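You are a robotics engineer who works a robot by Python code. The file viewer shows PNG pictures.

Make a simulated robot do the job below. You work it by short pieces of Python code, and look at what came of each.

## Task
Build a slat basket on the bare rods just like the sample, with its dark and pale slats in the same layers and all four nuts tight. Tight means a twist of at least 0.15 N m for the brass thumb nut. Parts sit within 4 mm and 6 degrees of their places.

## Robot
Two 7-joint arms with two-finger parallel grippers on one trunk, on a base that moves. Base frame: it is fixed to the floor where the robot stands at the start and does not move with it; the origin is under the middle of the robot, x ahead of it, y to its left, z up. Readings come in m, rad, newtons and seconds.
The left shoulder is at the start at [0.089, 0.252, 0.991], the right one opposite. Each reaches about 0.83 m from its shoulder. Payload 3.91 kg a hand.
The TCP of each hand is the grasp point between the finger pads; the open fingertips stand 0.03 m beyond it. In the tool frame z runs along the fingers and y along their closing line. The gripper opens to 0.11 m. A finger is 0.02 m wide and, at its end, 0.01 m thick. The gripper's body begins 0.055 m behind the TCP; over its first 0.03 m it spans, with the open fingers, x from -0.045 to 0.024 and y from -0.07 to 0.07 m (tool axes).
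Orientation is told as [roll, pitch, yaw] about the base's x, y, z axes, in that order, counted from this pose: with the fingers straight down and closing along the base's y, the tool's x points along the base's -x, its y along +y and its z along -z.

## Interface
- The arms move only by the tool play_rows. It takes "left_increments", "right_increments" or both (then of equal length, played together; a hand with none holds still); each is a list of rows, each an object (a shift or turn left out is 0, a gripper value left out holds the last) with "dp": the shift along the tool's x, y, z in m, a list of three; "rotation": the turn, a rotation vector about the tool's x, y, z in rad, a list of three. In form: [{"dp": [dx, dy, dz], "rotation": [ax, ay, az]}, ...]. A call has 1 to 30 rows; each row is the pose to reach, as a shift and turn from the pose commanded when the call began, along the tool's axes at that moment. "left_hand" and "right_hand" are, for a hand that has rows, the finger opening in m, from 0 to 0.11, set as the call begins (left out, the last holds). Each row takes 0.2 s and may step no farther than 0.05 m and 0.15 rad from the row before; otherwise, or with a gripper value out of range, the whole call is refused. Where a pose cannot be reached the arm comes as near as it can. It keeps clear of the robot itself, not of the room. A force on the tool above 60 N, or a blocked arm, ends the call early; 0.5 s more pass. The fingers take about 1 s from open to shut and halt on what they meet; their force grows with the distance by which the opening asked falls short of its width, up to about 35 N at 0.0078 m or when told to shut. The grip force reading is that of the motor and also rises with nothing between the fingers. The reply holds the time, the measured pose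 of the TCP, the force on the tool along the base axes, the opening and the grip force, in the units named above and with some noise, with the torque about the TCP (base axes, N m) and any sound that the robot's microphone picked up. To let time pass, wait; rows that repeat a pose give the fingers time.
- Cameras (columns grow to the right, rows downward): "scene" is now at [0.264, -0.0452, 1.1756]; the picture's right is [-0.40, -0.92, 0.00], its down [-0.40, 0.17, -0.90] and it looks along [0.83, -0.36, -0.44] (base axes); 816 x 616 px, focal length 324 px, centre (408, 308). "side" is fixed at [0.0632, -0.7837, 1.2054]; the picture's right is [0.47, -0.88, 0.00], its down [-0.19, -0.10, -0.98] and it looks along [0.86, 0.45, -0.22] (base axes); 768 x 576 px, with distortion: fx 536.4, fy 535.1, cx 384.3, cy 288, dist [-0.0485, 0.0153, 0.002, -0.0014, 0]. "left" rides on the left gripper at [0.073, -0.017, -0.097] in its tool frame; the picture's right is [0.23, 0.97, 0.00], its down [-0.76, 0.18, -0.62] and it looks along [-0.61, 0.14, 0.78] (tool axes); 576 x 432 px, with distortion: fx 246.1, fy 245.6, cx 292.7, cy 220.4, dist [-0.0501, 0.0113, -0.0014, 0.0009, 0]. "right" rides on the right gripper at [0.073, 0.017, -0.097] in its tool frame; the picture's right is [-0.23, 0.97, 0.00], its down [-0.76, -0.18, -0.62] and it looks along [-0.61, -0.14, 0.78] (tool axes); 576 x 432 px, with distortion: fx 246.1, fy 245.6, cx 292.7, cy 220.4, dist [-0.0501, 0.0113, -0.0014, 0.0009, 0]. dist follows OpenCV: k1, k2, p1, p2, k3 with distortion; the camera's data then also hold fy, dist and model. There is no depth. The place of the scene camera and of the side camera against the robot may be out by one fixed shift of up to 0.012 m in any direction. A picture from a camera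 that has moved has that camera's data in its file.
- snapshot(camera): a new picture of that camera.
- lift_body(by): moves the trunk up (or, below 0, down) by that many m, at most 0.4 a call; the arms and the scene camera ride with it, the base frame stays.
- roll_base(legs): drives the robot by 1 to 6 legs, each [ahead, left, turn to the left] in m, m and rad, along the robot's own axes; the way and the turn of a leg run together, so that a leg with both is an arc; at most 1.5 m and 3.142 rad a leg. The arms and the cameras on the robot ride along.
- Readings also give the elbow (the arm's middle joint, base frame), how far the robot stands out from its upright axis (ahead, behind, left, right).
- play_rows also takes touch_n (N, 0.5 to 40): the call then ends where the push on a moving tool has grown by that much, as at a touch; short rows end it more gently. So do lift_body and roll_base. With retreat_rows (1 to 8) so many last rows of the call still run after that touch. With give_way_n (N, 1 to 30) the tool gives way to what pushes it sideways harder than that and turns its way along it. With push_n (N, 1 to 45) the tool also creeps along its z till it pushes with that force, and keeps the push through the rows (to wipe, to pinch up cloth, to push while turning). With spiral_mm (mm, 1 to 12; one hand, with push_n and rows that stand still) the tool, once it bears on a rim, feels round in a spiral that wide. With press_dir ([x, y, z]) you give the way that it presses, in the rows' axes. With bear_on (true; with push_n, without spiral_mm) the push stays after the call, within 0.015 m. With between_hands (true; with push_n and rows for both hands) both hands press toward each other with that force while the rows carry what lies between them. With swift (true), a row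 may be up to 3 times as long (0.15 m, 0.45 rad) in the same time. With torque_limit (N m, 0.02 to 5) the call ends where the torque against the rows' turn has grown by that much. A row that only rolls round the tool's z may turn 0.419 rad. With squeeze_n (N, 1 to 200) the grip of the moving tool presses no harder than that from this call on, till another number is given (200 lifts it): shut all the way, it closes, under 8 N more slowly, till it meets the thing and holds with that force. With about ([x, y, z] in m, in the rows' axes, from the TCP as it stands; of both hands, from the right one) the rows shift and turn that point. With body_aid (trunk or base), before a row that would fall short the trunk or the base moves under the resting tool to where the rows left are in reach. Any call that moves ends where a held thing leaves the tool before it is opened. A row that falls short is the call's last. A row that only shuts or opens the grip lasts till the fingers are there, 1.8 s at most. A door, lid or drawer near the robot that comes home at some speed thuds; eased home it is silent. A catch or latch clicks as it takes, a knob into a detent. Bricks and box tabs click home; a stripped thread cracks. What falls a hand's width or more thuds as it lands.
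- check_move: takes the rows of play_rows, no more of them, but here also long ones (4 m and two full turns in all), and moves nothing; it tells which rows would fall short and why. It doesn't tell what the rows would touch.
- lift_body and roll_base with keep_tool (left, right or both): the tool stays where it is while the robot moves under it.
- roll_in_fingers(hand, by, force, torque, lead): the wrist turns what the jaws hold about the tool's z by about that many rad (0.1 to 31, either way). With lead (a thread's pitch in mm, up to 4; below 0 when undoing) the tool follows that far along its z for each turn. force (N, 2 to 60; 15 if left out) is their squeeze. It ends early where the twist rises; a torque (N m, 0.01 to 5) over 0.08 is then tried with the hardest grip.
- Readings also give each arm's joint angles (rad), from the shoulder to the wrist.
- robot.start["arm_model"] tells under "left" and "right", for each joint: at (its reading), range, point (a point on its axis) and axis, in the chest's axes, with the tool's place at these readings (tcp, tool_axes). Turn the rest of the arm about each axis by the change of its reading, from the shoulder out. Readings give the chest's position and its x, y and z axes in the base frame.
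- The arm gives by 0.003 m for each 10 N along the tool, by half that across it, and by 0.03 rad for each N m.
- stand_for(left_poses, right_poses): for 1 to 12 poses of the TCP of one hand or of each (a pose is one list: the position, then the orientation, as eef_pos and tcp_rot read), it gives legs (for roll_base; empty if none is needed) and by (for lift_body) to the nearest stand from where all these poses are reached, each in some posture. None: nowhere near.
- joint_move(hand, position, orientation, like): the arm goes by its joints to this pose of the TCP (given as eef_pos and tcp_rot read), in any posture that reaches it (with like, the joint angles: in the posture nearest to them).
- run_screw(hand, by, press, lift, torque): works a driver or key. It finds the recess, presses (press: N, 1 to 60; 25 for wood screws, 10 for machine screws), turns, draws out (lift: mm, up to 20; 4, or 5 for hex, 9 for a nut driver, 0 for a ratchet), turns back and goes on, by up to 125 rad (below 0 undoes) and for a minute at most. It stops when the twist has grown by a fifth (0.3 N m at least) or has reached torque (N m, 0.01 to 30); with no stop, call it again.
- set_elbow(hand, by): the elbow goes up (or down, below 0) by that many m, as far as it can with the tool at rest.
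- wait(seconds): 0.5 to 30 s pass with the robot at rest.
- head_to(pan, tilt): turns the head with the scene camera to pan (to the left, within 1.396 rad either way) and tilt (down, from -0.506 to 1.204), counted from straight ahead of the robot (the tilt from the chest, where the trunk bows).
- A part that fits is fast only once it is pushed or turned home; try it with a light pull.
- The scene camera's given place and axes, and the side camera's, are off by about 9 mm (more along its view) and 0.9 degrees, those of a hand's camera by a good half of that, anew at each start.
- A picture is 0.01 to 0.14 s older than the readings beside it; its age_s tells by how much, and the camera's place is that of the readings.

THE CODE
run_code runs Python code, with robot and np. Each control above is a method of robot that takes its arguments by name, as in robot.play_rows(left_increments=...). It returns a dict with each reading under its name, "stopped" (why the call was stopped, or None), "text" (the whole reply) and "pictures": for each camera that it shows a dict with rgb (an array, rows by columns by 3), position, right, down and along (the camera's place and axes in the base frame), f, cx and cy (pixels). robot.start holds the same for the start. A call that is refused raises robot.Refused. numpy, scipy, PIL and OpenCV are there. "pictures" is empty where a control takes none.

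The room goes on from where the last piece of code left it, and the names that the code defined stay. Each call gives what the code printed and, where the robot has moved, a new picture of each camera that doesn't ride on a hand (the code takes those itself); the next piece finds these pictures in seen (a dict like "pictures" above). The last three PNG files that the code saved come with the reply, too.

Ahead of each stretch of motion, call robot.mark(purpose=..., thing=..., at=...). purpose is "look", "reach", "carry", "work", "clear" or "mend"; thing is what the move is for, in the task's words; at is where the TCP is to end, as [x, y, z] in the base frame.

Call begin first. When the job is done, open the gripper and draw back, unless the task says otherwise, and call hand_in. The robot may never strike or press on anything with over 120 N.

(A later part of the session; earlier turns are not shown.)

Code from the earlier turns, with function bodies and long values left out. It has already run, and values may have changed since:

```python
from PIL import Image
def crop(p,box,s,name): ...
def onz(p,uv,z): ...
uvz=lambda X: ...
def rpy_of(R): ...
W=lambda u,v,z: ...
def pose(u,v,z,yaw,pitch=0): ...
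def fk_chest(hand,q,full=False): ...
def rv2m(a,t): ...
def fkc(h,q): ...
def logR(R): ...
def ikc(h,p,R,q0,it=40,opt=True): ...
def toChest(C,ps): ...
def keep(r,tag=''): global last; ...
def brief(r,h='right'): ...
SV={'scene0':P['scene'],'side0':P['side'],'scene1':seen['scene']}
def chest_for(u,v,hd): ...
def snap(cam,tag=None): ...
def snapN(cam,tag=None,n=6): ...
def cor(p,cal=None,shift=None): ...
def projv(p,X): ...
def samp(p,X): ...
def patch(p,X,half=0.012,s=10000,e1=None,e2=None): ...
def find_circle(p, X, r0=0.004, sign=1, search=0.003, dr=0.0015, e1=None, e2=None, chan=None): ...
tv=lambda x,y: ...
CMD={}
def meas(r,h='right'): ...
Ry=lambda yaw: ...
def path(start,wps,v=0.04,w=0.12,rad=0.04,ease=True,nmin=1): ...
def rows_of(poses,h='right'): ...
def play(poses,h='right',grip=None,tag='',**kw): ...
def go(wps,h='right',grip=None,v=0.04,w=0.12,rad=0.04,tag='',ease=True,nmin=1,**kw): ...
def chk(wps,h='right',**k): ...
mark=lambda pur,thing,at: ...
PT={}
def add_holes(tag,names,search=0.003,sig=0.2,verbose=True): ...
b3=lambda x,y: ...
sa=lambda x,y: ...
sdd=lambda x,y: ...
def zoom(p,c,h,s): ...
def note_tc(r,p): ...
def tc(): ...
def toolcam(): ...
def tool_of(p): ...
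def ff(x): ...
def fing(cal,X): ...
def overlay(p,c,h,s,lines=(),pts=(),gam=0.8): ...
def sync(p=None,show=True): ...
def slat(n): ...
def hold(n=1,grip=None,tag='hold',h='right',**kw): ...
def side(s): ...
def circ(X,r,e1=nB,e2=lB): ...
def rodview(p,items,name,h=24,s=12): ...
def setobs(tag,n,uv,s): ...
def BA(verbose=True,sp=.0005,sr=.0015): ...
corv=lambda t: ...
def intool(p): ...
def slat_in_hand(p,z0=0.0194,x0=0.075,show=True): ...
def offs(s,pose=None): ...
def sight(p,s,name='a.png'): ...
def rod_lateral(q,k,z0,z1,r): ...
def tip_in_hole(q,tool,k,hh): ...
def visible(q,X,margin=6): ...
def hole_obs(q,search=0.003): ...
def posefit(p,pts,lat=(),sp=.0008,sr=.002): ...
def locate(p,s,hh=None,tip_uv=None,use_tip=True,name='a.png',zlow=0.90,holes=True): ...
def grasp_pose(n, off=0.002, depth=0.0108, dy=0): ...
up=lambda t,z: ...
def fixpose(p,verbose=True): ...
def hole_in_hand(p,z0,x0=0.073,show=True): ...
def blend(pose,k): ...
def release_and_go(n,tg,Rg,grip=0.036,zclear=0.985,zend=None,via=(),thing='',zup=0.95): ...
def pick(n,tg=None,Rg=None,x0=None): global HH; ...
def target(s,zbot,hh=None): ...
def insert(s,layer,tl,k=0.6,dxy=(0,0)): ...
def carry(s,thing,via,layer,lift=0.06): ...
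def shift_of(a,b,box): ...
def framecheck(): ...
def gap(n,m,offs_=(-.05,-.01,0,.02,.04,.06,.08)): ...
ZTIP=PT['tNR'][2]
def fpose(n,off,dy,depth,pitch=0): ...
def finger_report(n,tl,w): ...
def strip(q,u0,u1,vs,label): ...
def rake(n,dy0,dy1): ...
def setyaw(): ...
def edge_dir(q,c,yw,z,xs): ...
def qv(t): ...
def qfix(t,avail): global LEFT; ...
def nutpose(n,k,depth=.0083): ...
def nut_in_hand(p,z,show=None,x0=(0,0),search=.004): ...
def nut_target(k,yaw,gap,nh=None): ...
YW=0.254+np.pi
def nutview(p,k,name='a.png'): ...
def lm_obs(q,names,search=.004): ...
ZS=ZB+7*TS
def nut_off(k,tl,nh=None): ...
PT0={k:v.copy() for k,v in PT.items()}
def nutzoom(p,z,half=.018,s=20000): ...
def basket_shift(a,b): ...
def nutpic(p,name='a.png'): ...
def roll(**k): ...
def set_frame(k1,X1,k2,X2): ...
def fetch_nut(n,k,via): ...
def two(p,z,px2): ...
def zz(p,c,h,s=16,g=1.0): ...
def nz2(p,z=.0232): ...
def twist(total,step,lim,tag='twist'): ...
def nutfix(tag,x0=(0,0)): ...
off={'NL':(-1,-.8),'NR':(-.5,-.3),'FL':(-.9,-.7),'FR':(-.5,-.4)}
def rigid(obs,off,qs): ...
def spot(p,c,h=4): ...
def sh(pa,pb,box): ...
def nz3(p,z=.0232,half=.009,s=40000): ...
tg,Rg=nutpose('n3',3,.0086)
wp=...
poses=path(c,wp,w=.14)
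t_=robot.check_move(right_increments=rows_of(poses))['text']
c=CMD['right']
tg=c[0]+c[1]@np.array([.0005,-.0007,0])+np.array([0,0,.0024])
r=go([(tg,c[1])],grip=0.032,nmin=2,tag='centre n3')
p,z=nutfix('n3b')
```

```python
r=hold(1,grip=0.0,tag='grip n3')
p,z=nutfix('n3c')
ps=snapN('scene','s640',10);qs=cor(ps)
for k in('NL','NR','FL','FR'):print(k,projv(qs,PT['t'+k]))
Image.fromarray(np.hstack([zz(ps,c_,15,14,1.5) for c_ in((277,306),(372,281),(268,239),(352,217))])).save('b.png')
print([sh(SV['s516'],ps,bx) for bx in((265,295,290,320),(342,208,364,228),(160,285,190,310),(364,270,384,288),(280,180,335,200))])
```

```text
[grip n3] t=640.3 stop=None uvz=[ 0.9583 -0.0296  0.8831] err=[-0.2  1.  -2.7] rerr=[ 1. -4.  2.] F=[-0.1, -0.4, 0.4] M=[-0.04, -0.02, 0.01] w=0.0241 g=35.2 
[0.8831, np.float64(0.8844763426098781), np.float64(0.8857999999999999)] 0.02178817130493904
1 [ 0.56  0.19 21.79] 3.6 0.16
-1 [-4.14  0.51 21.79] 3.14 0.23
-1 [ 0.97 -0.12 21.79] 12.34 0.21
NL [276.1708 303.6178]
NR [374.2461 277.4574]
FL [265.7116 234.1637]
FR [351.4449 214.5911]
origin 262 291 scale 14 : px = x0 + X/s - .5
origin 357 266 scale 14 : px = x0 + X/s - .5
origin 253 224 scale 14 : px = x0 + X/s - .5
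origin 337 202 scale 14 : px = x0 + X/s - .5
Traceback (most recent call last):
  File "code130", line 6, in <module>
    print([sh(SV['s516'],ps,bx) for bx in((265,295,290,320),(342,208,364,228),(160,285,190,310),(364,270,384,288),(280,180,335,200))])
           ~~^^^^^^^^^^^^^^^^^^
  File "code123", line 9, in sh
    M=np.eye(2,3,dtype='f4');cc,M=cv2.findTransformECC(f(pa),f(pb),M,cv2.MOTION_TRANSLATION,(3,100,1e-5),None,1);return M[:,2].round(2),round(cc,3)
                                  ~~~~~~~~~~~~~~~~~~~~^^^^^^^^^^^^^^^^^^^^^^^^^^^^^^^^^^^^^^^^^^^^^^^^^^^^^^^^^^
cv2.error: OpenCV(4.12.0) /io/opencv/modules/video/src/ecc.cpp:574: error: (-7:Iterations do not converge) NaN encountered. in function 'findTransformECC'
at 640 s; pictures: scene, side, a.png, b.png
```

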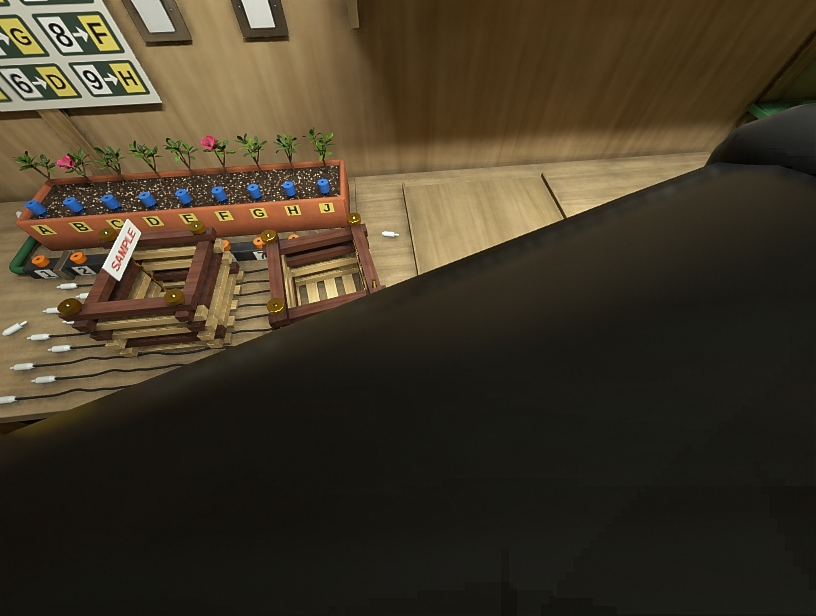

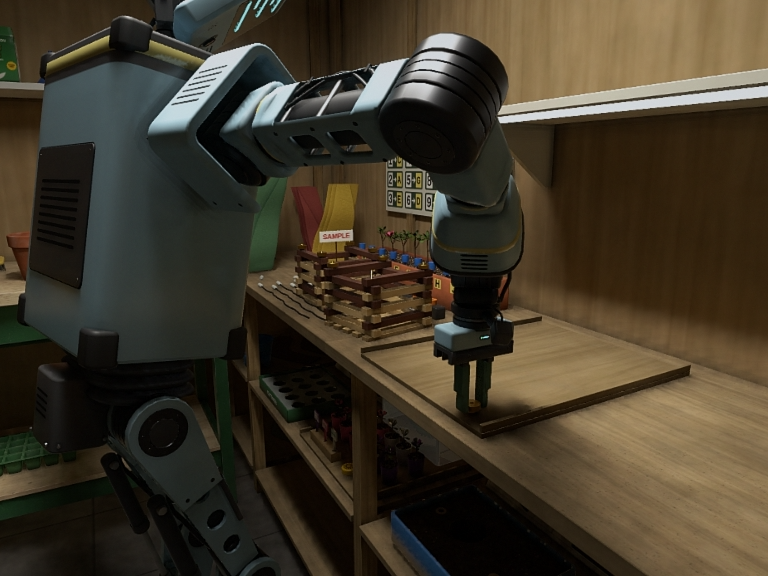

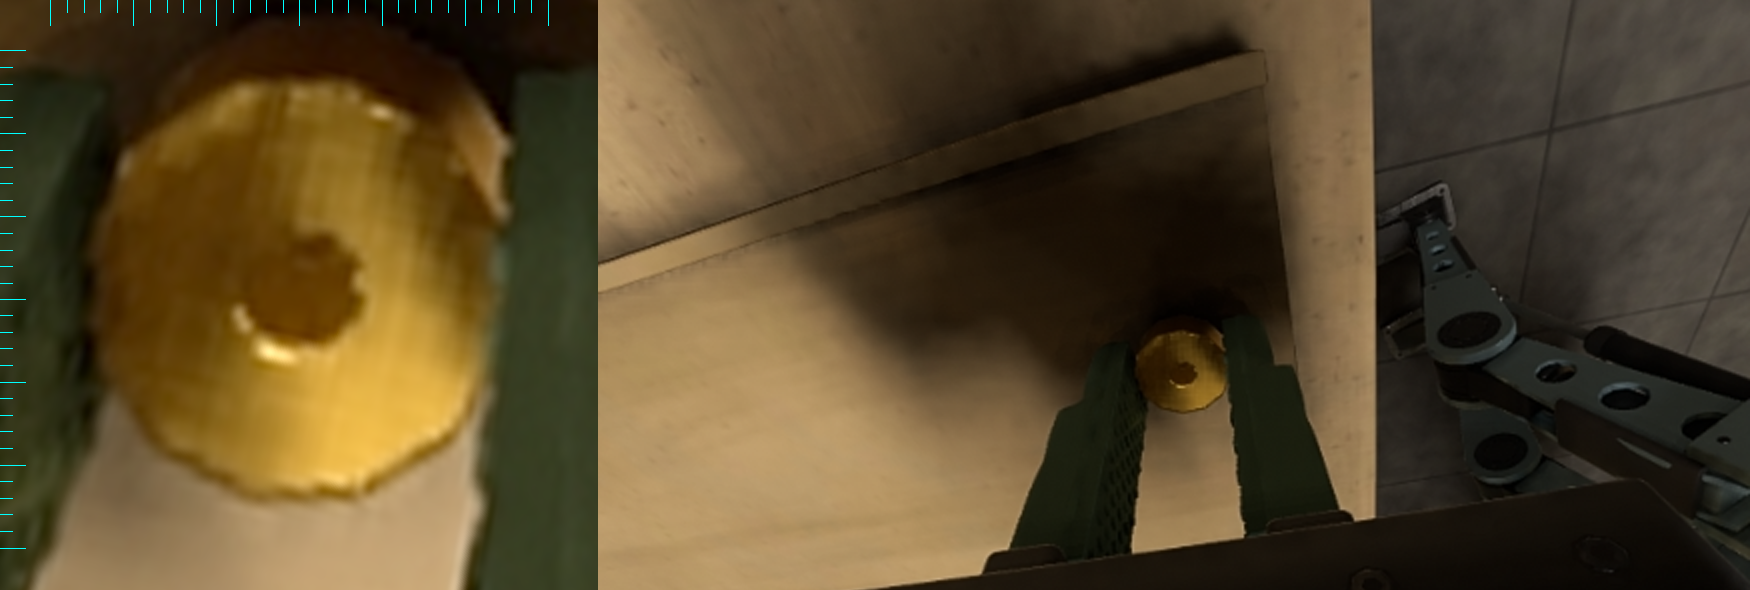

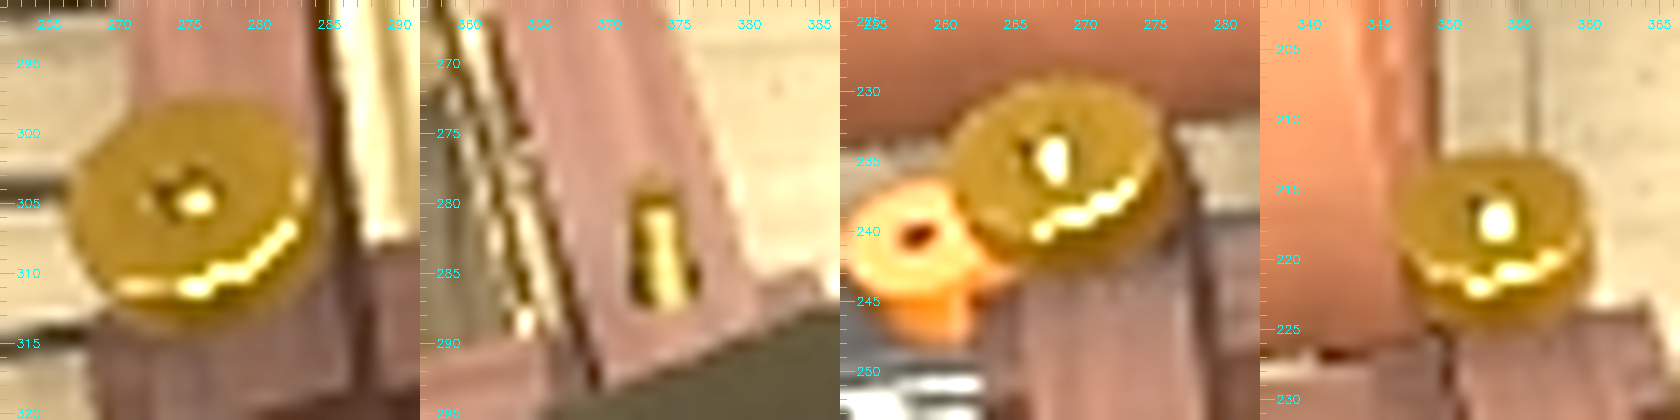

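```python
NH=np.array([.0005,0,.0218])
obs={'NL':(274.0,303.0),'NR':(372.9,279.0),'FL':(266.4,233.0),'FR':(352.8,215.3)}
N_=rigid(obs,off,qs)
for k in N_:print(k,(uvz(N_[k]-PT['t'+k])*1e3).round(1),'total',(uvz(N_[k]-PT0['t'+k])*1e3).round(1))
set_frame('NL',N_['NL'],'FR',N_['FR'])
c=CMD['right']
tgt,Rt=nut_target('NR',YW,.026)
wp=[(up(c[0],.91),c[1],.02),(W(.985,.08,.98),Ry(2.0),.05),(W(1.0,.24,1.058),Ry(2.8),.06),(tgt,Rt)]
chk(wp,w=.14)
```

```text
res mm [[ 0.2 -0. ]
 [-0.7 -0.2]
 [ 0.3  0.2]
 [ 0.2  0. ]]
NL [0.1 1.8 0. ] total [5.3 9.2 0. ]
NR [-3.9  1.   0. ] total [-6.7  6.6  0. ]
FL [ 0.9 -2.3 -0. ] total [ 7.9 -2.8 -0. ]
FR [-3.2 -3.   0. ] total [-4.1 -5.5  0. ]
frame turned -4.71 {'NR': array([1.0009, 0.3728]), 'NL': array([0.9752, 0.5206]), 'FR': array([1.1487, 0.3985]), 'FL': array([1.123 , 0.5463])}
every row is in reach
at 640 s; pictures: scene, side
```

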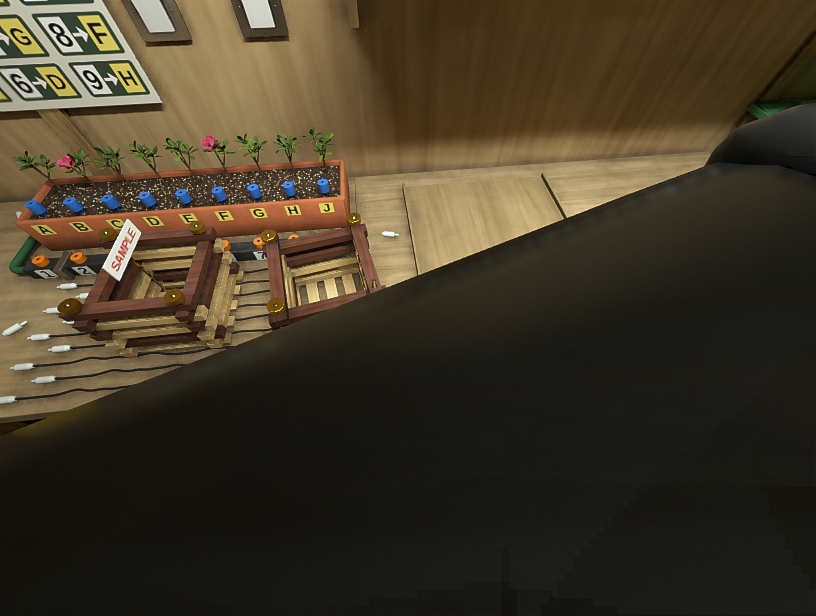

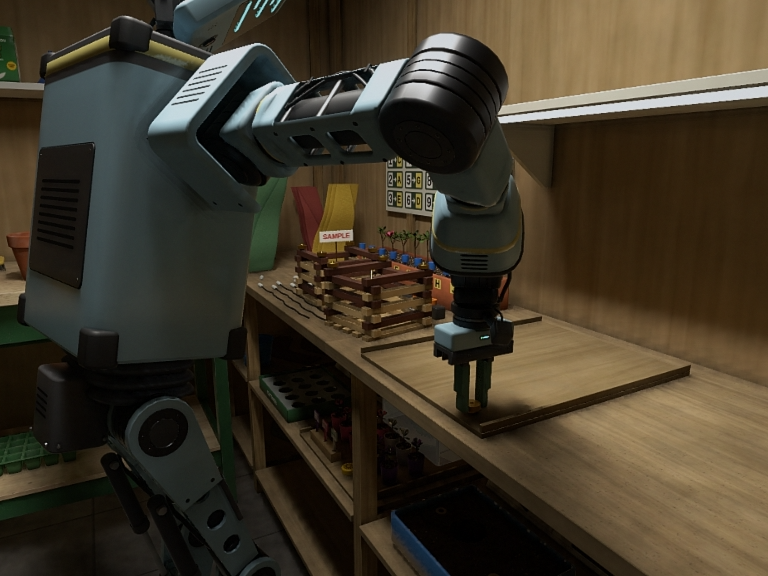

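```python
mark('carry','brass thumb nut',tgt)
r=go(wp,w=.14,tag='n3 to NR');brief(r);print(uvz(np.array(r['right_elbow'])))
p=snapN('right','n3d');nutview(p,'NR');nut_off('NR',tool_of(p));nut_off('NR',meas(r))
q=cor(p)
cs=[projv(q,up(PT['t'+k],ZTIP-.004)) for k in('NR','NL')];print(cs)
ps=snapN('scene','sNR',10)
Image.fromarray(np.hstack([zz(p,c_,16,16,1.4) for c_ in cs if 16<c_[0]<560 and 16<c_[1]<416]+[zz(ps,(371,272),16,16,1.3)])).save('b.png')
```

```text
[n3 to NR] t=644.0 stop=None uvz=[1.0017 0.3719 1.0547] err=[ 1.2 -0.8 -0.4] rerr=[ 2. -5. -5.] F=[0.4, 0.4, 0.1] M=[0.01, 0.01, -0.01] w=0.0240 g=34.7 
t 644.0 stop: None | uvz [1.0017 0.3719 1.0547] rot [-0.003  0.004  2.812] F [0.4, 0.4, 0.1] M [0.01, 0.01, -0.01] w 0.024 34.7 q [1.588, 0.578, -1.349, 1.995, 1.471, -1.74, -1.677]
[1.0162 0.0653 1.1947]
(261, 124)
  hub - rod tip uvz mm [-1.5 -1.1 25.4] | actual-cmd [-1.6 -1.3 -0.7] [ 4.  -3.9 -5.3]
  hub - rod tip uvz mm [ 1.3 -0.7 25.6] | actual-cmd [ 1.2 -0.8 -0.4] [ 3.9 -3.1 -4.6]
[array([291.1562, 152.4035]), array([ 95.8671, 182.2884])]
origin 275 136 scale 16 : px = x0 + X/s - .5
origin 79 166 scale 16 : px = x0 + X/s - .5
origin 355 256 scale 16 : px = x0 + X/s - .5
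at 644 s; pictures: scene, side, a.png, b.png
```

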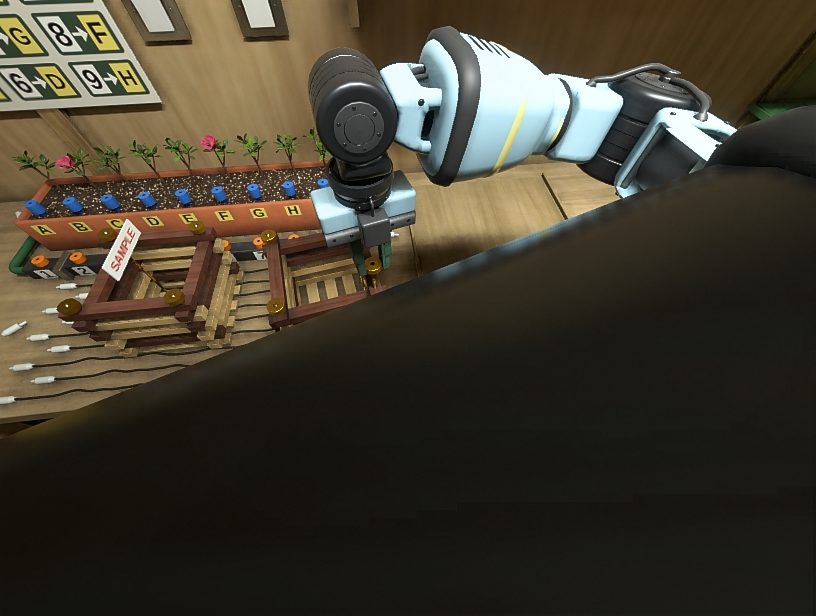

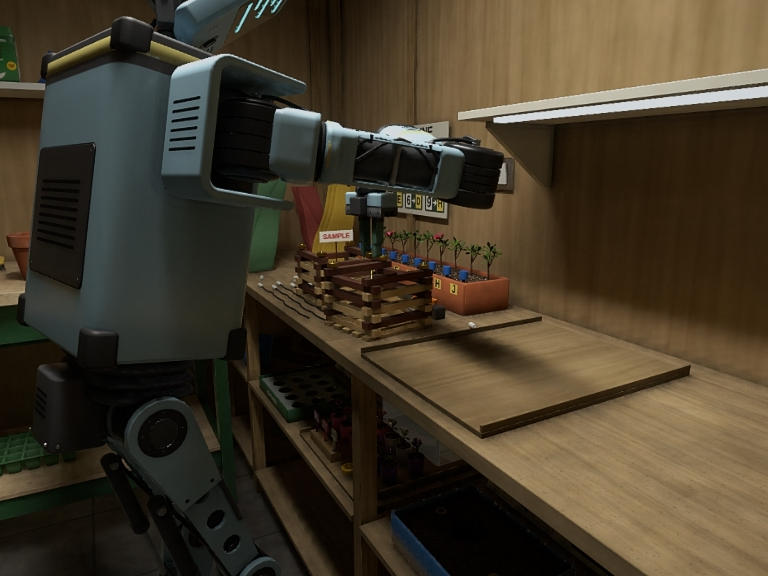

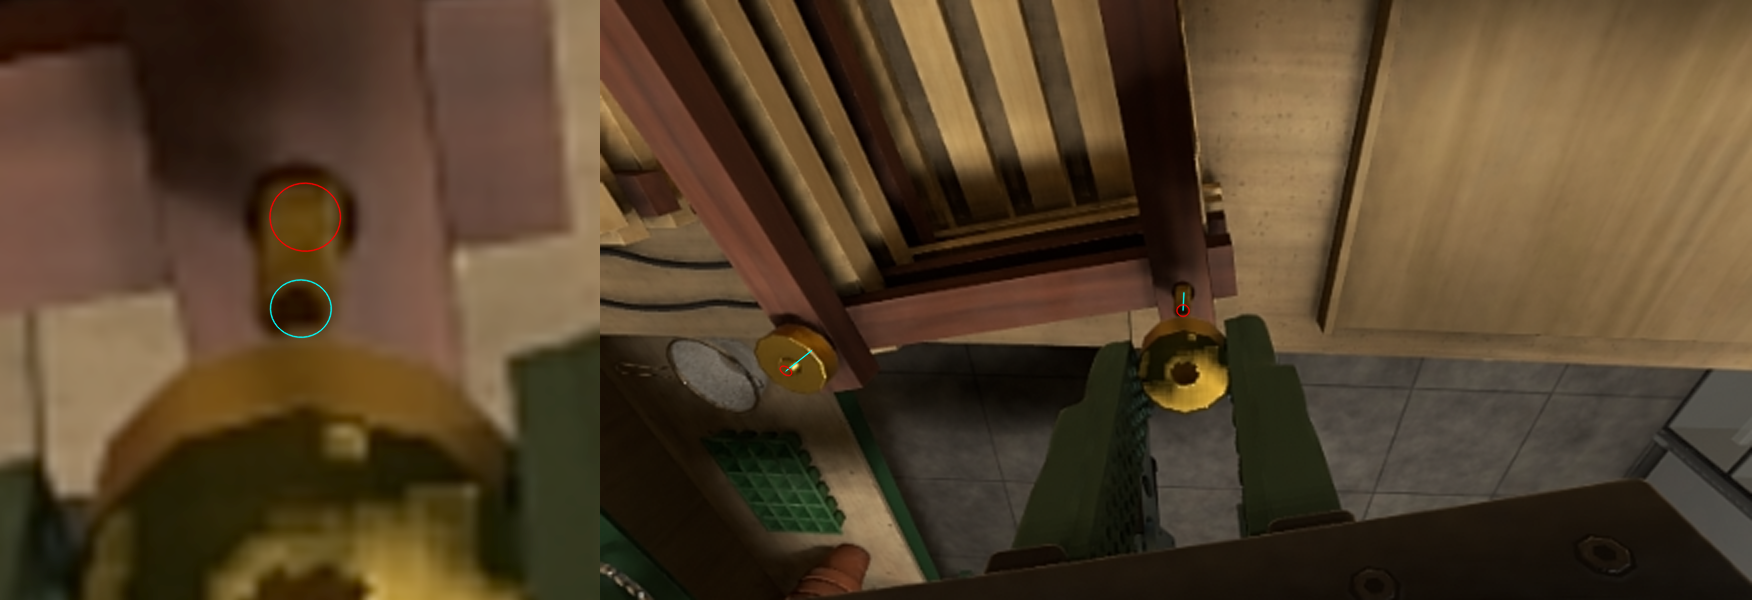

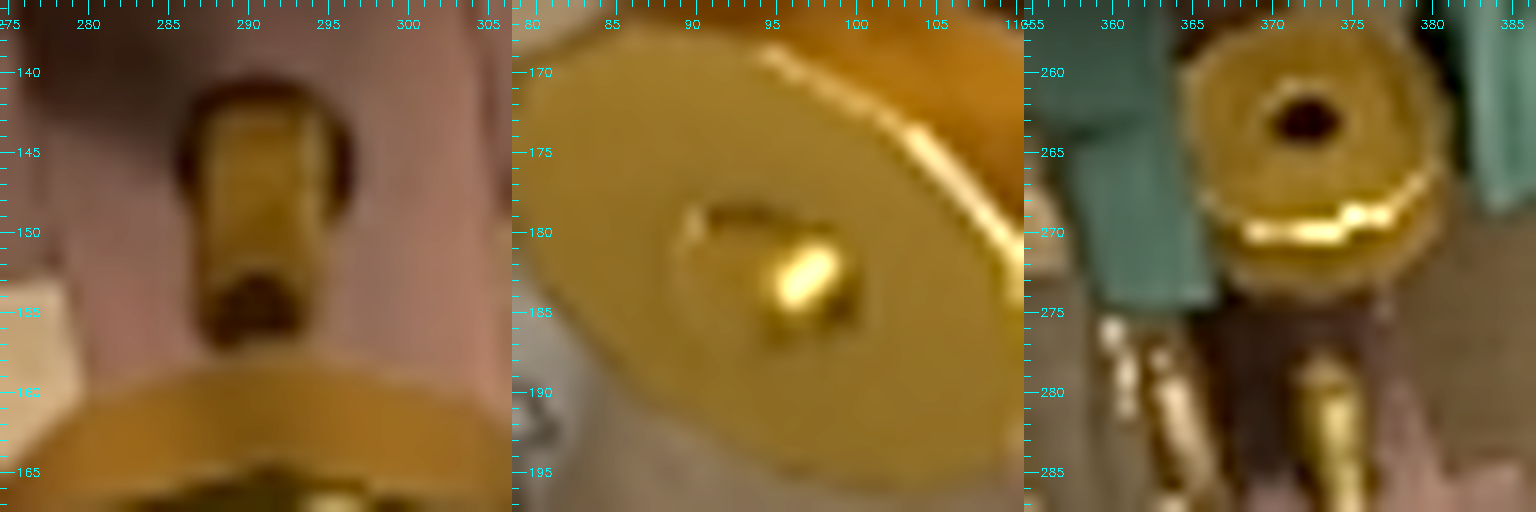

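```python
pts=[(up(PT['tNR'],ZS),np.array([291.0,145.4]),.6),(PT['tNR'],np.array([290.4,155.4]),.5),(PT['tNL'],np.array([91.8,183.5]),.6)]
q2,tl,sol=posefit(p,pts,sp=.003)
print((uvz(sol.x[:3])*1e3).round(1),(sol.x[3:]*1e3).round(1),sol.fun[6:].round(1));nut_off('NR',tl)
qs=cor(ps);X=tl[0]+tl[1]@NH
o=np.array([373.0,278.8])-projv(qs,PT['tNR']);print(projv(qs,X)+o,o)
# triangulate the nut hole's offset: hand ray of the rod tip + scene rays
print(uvz(onz(qs,np.array([372.1,262.9])-o,X[2])-PT['tNR'])*1e3)
```

```text
[-0.  -0.4  0.1] [ 0.5 -0.2  1.4] [-0.1  0.3  0.  -1.4  0.1  1.7]
  hub - rod tip uvz mm [-1.5 -1.6 25.4] | actual-cmd [-1.6 -1.7 -0.6] [ 4.6 -3.8 -3.9]
[371.8926 263.2637] [-1.043  -0.8957]
[-0.9245 -1.9759 38.4243]
at 644 s; pictures: none, as the robot has not moved
```

```python
tl=(tl[0]+W(.0002,-.0001,0)-W(0,0,0),tl[1])
blend(tl,0.85)
t1,R1=nut_target('NR',YW,.012);t2,_=nut_target('NR',YW,-.014)
mark('carry','brass thumb nut',t2)
r=go([(t1,R1,.006),(t2,R1)],v=.005,ease=False,touch_n=5,tag='n3 on rod');brief(r)
p=snapN('right','n3e');nutpic(p);nut_off('NR',meas(r))
```

```text
[n3 on rod] t=646.5 stop=stopped in row 8 (right hand): the force on the tool changed by as much as was asked; the commanded pose now lies on the row's line, as far along as the tool got uvz=[1.0023 0.3729 1.0161] err=[1.9 0.2 1. ] rerr=[-2. -5.  4.] F=[0.0, -0.5, 0.3] M=[-0.03, -0.01, -0.01] w=0.0232 g=34.7 
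t 646.5 stop: stopped in row 8 (right hand): the force on the tool changed by as much as was asked; the commanded pose now lies on the row's line, as far along as the tool got | uvz [1.0023 0.3729 1.0161] rot [0.    0.005 2.821] F [0.0, -0.5, 0.3] M [-0.03, -0.01, -0.01] w 0.0232 34.7 q [1.525, 0.578, -1.393, 1.981, 1.389, -1.688, -1.705]
  hub - rod tip uvz mm [  2.1   0.3 -13. ] | actual-cmd [0. 0. 0.] [0. 0. 0.]
at 646 s; pictures: scene, side, a.png
```

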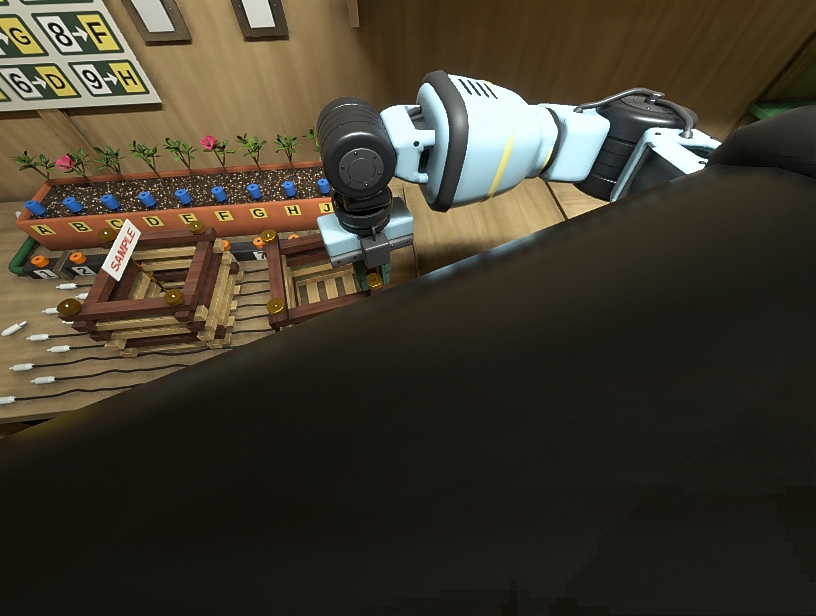

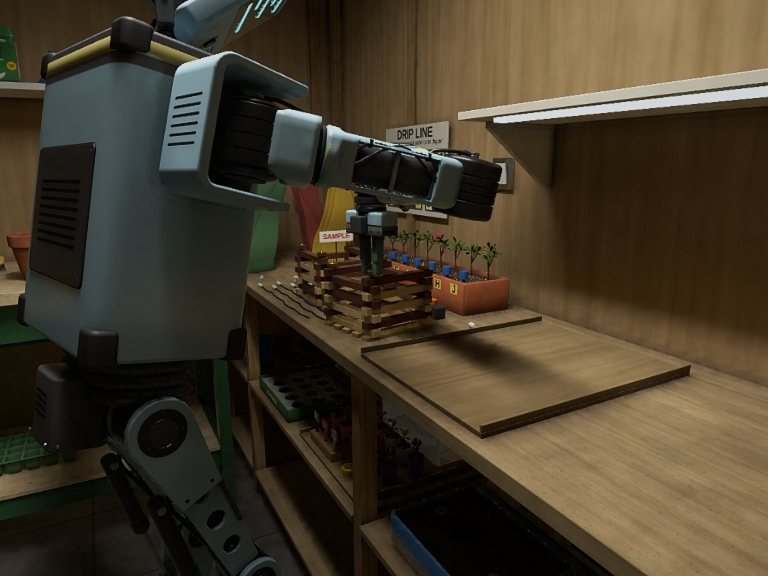

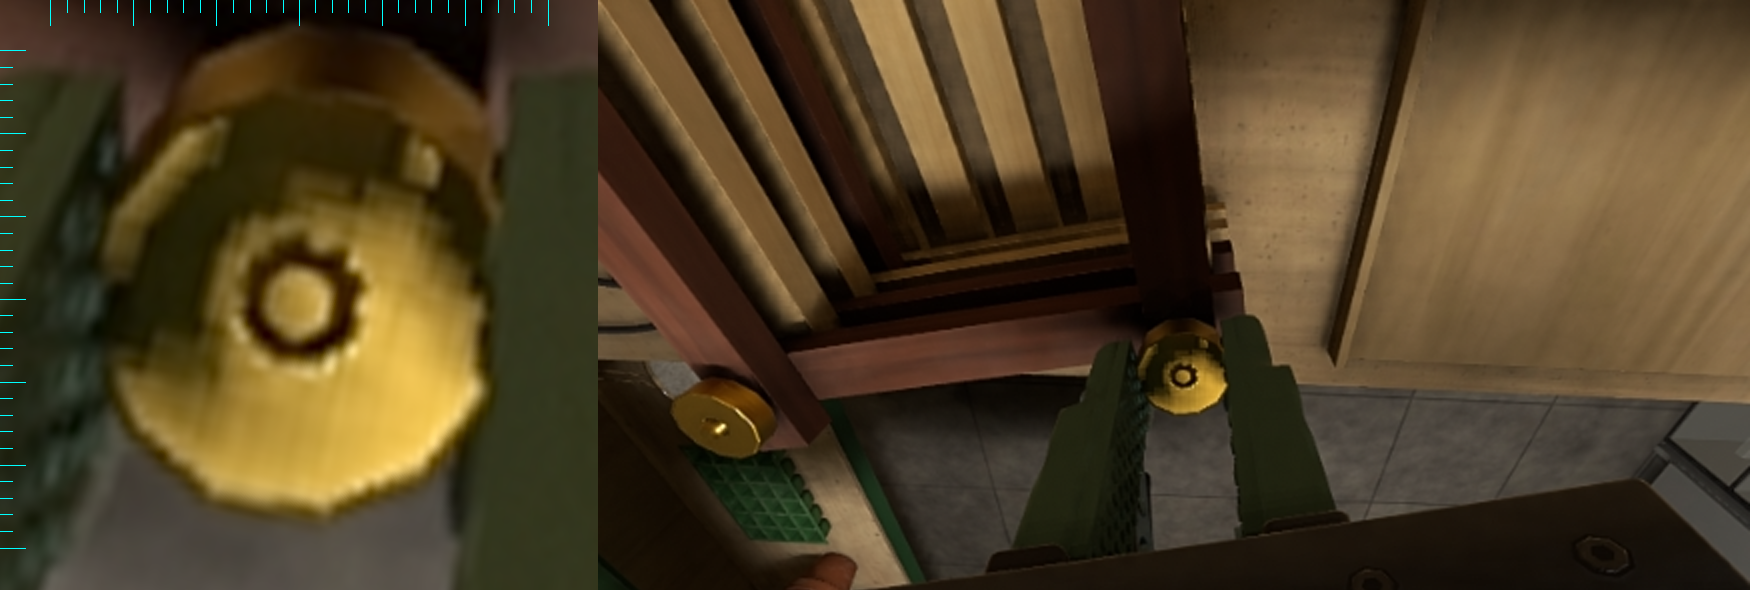

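```python
mark('work','brass thumb nut',up(CMD['right'][0],1.012))
r=roll(by=31,force=30,lead=1.0,torque=0.25);print(r['stopped'])
p=snapN('right','n3f',12);nutpic(p)
```

```text
clock: 713.8
right_eef_pos: [1.0422, -0.2362, 1.0111]
right_tcp_rot: [-0.003, 0.003, -1.564]
right_force: [0.1, -0.9, -0.4]
right_mean force: [-0.02, -0.09, 0.01]
right_moment: [0.0, 0.01, 0.0]
right_gripper_width: 0.0371
right_grasp_force: 0.0
right_joint angles: [1.171, 0.461, -0.986, 1.976, 1.157, -2.009, 2.569]
right_elbow: [0.8649, -0.4589, 1.0839]
fingers rolled: 23.213
strokes: 8
fingertips over slat mm 2.7 [1.0016 0.3726 1.0111]
None
at 714 s; pictures: scene, side, a.png
```

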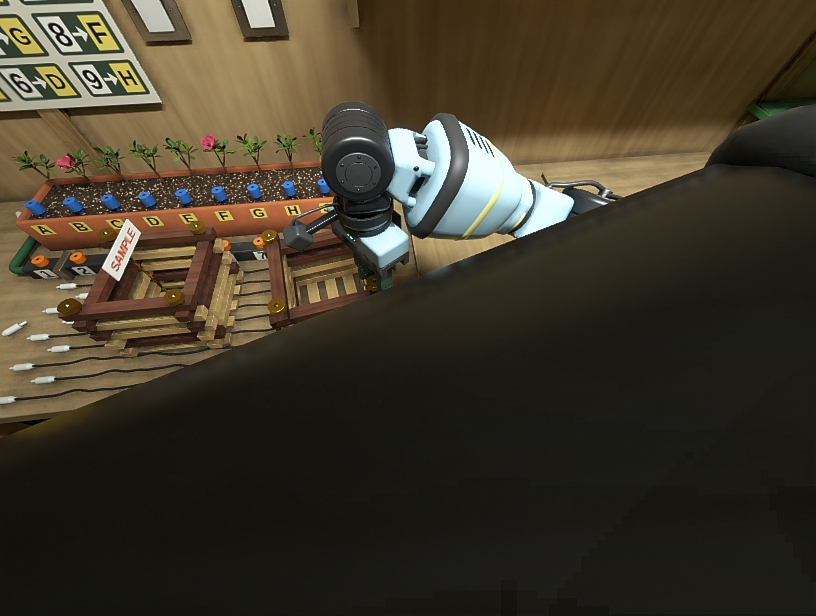

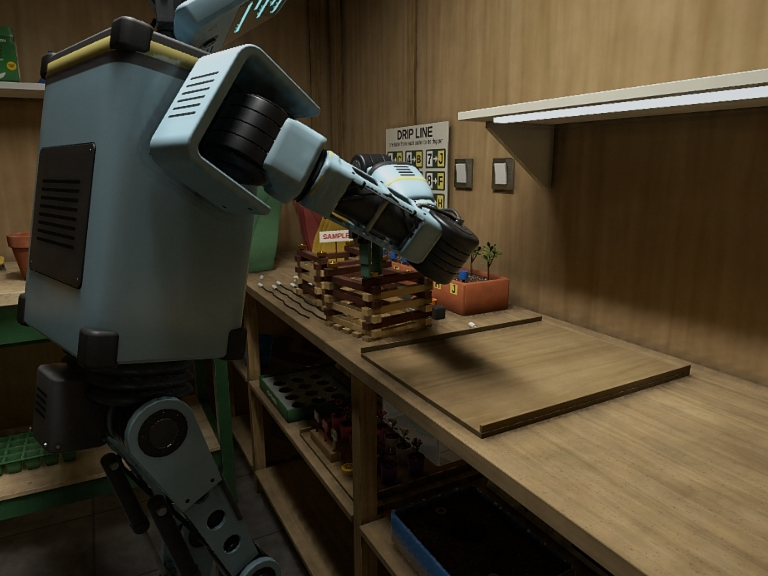

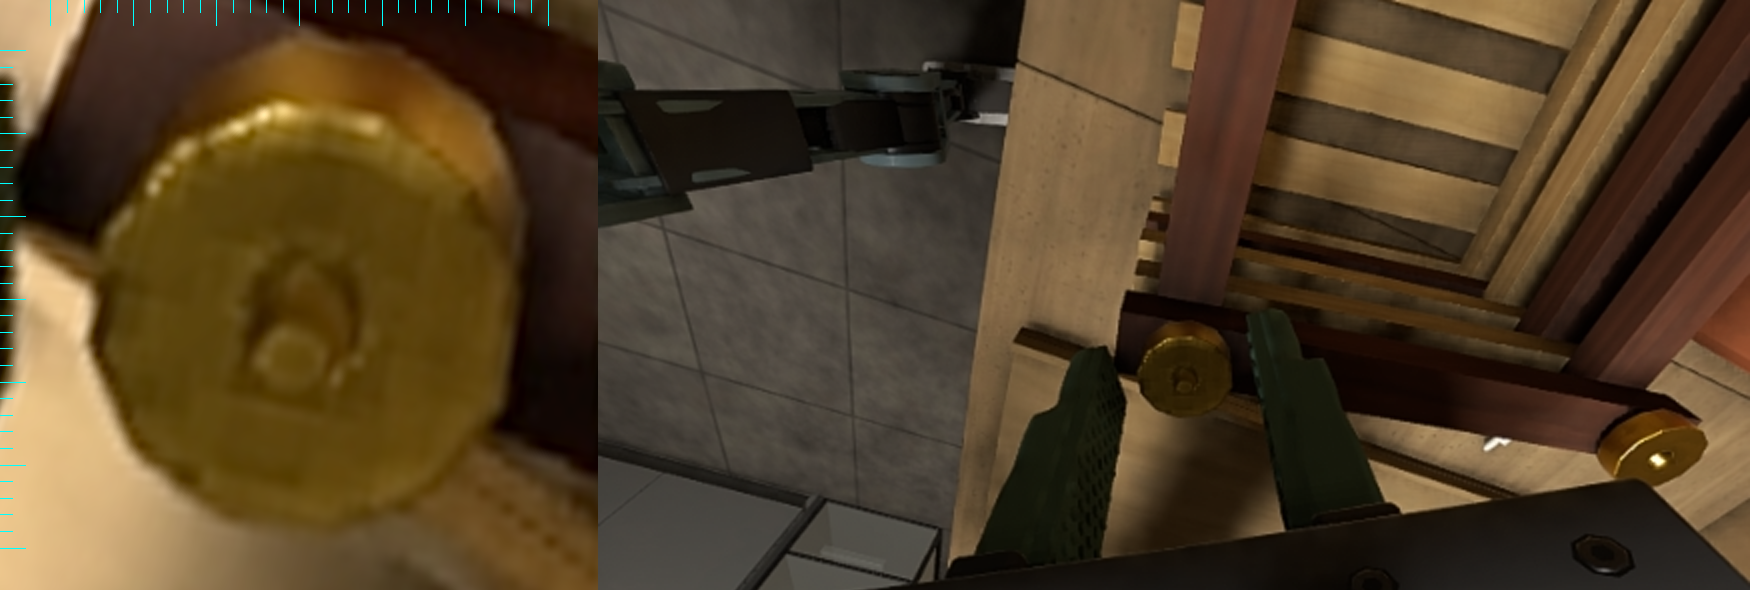

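```python
mark('work','brass thumb nut',up(CMD['right'][0],1.0107))
r=roll(by=6,force=30,lead=0.8,torque=0.25);print(r['stopped'])
p=snapN('right','n3g',12);nutpic(p)
Image.fromarray(np.hstack([nz3(SV['n3g'],.021),nz3(SV['n2h'])])).save('b.png')
```

```text
clock: 736.2
right_eef_pos: [1.0412, -0.2357, 1.0103]
right_tcp_rot: [0.004, 0.008, -0.645]
right_force: [0.4, 0.4, -0.3]
right_mean force: [0.14, 0.12, 0.1]
right_moment: [0.0, 0.03, 0.03]
right_gripper_width: 0.0372
right_grasp_force: 0.1
right_joint angles: [1.22, 0.49, -1.049, 1.977, 1.199, -1.951, 1.676]
right_elbow: [0.871, -0.4698, 1.0938]
fingers rolled: 2.601
strokes: 3
stopped: the twist at the wrist rose to the torque asked for
fingertips over slat mm 1.9 [1.0005 0.3724 1.0103]
the twist at the wrist rose to the torque asked for
at 736 s; pictures: scene, side, a.png, b.png
```

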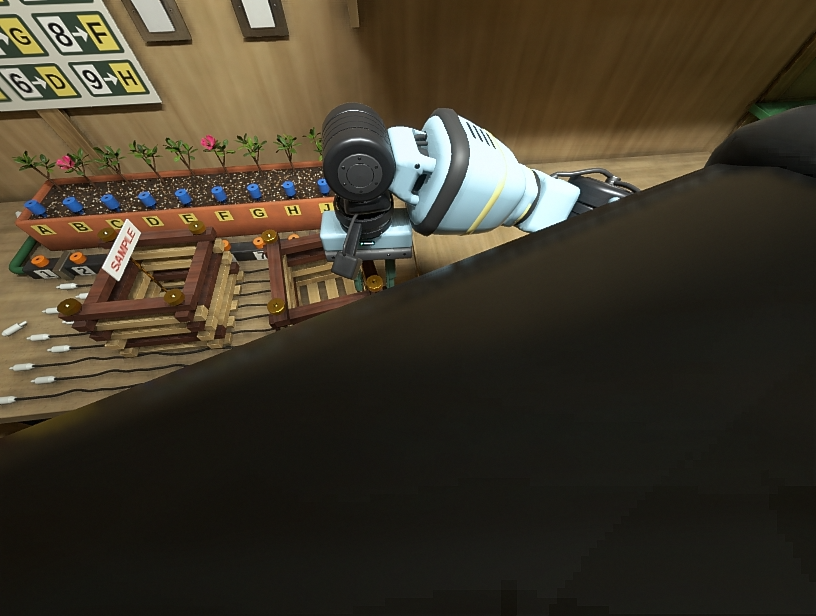

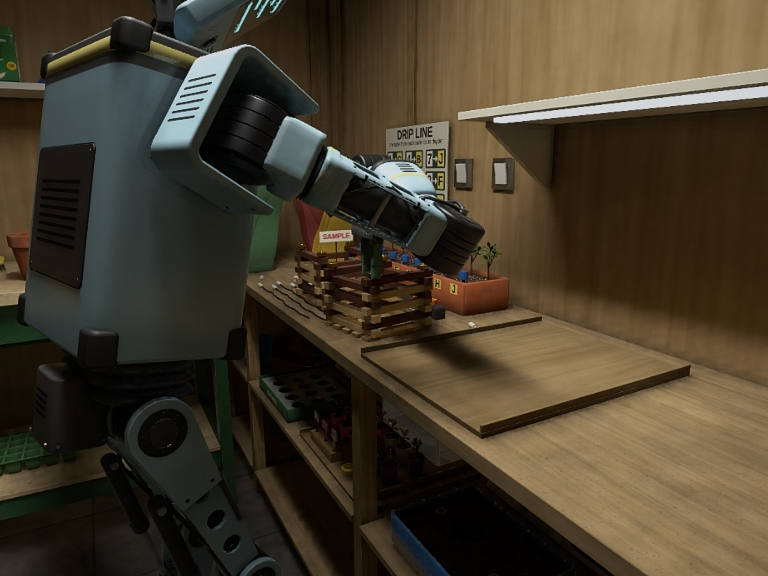

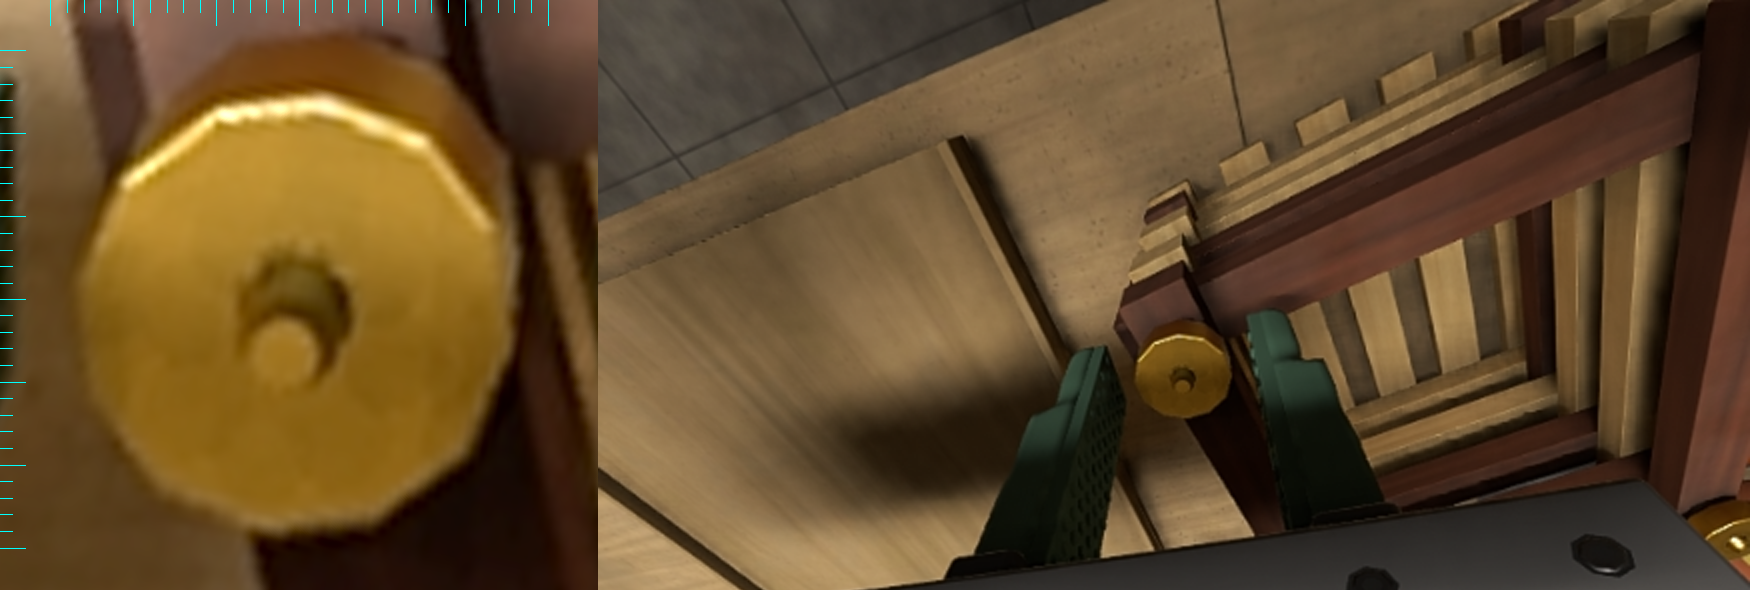

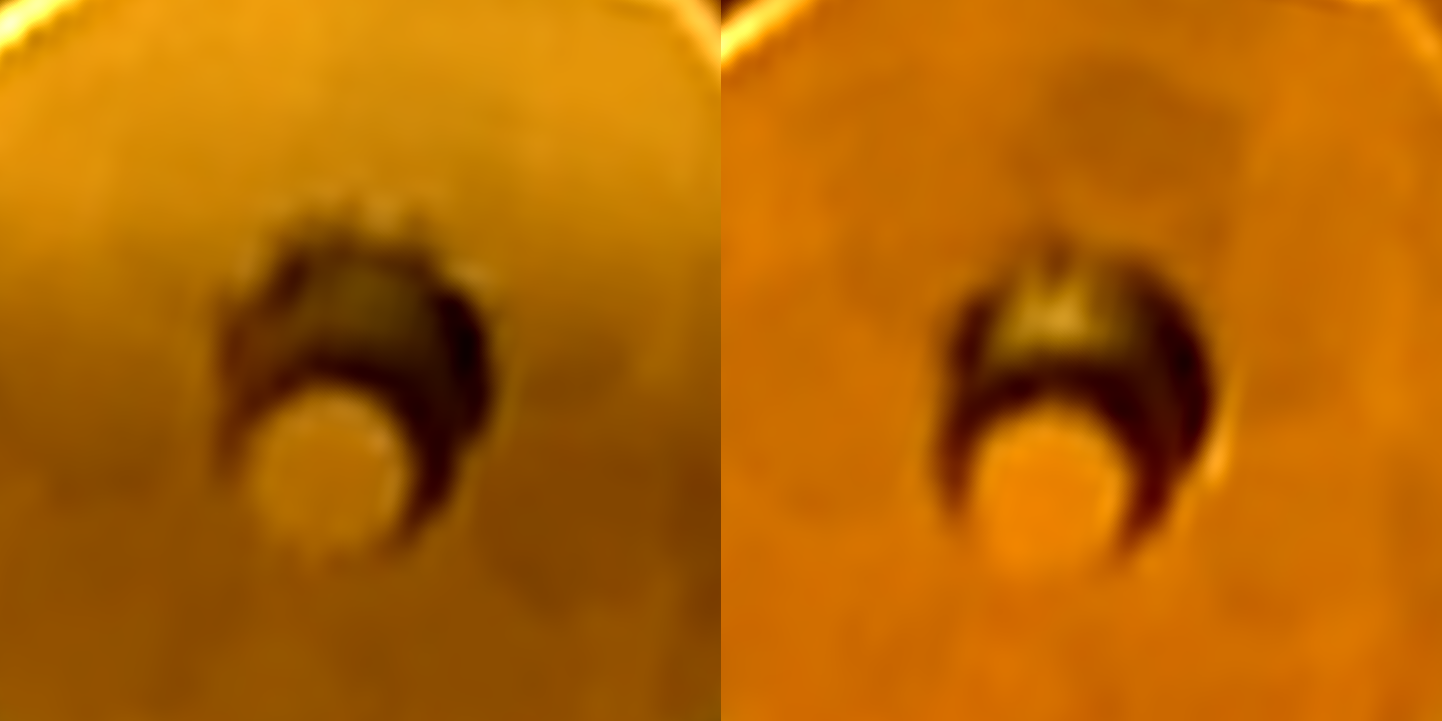

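```python
c=CMD['right']
end=W(1.07,.21,1.09)
wp=[(up(c[0],1.065),c[1],.025),(end,Ry(1.2))]
poses=path(c,wp,w=.14);t_=robot.check_move(right_increments=rows_of(poses))['text'];print(t_,len(poses))
assert 'every row' in t_
mark('clear','slat basket',end)
r=play(poses,grip=0.08,tag='draw back');brief(r)
p=snapN('right','fin_h',10);ps=snapN('scene','fin_s',12);pd=snapN('side','fin_d',12)
g=lambda a:(255*(a/255.)**.75).astype('u1')
Image.fromarray(g(p['rgb'])).resize((1440,1080),Image.BICUBIC).save('a.png')
crop(g(ps['rgb']),(45,195,405,370),5,'b.png');crop(g(pd['rgb']),(280,220,460,350),9,'c.png')
```

```text
every row is in reach 12
[draw back] t=738.9 stop=None uvz=[1.0702 0.2104 1.0912] err=[0.2 0.4 1.2] rerr=[ 2. -5. -2.] F=[-0.5, -0.5, -0.3] M=[0.0, 0.0, -0.03] w=0.0800 g=0.0 
t 738.9 stop: None | uvz [1.0702 0.2104 1.0912] rot [-0.001 -0.005  0.619] F [-0.5, -0.5, -0.3] M [0.0, 0.0, -0.03] w 0.08 0.0 q [1.574, 1.028, -1.206, 2.012, 1.559, -1.784, 0.089]
at 739 s; pictures: scene, side, a.png, b.png, c.png
```

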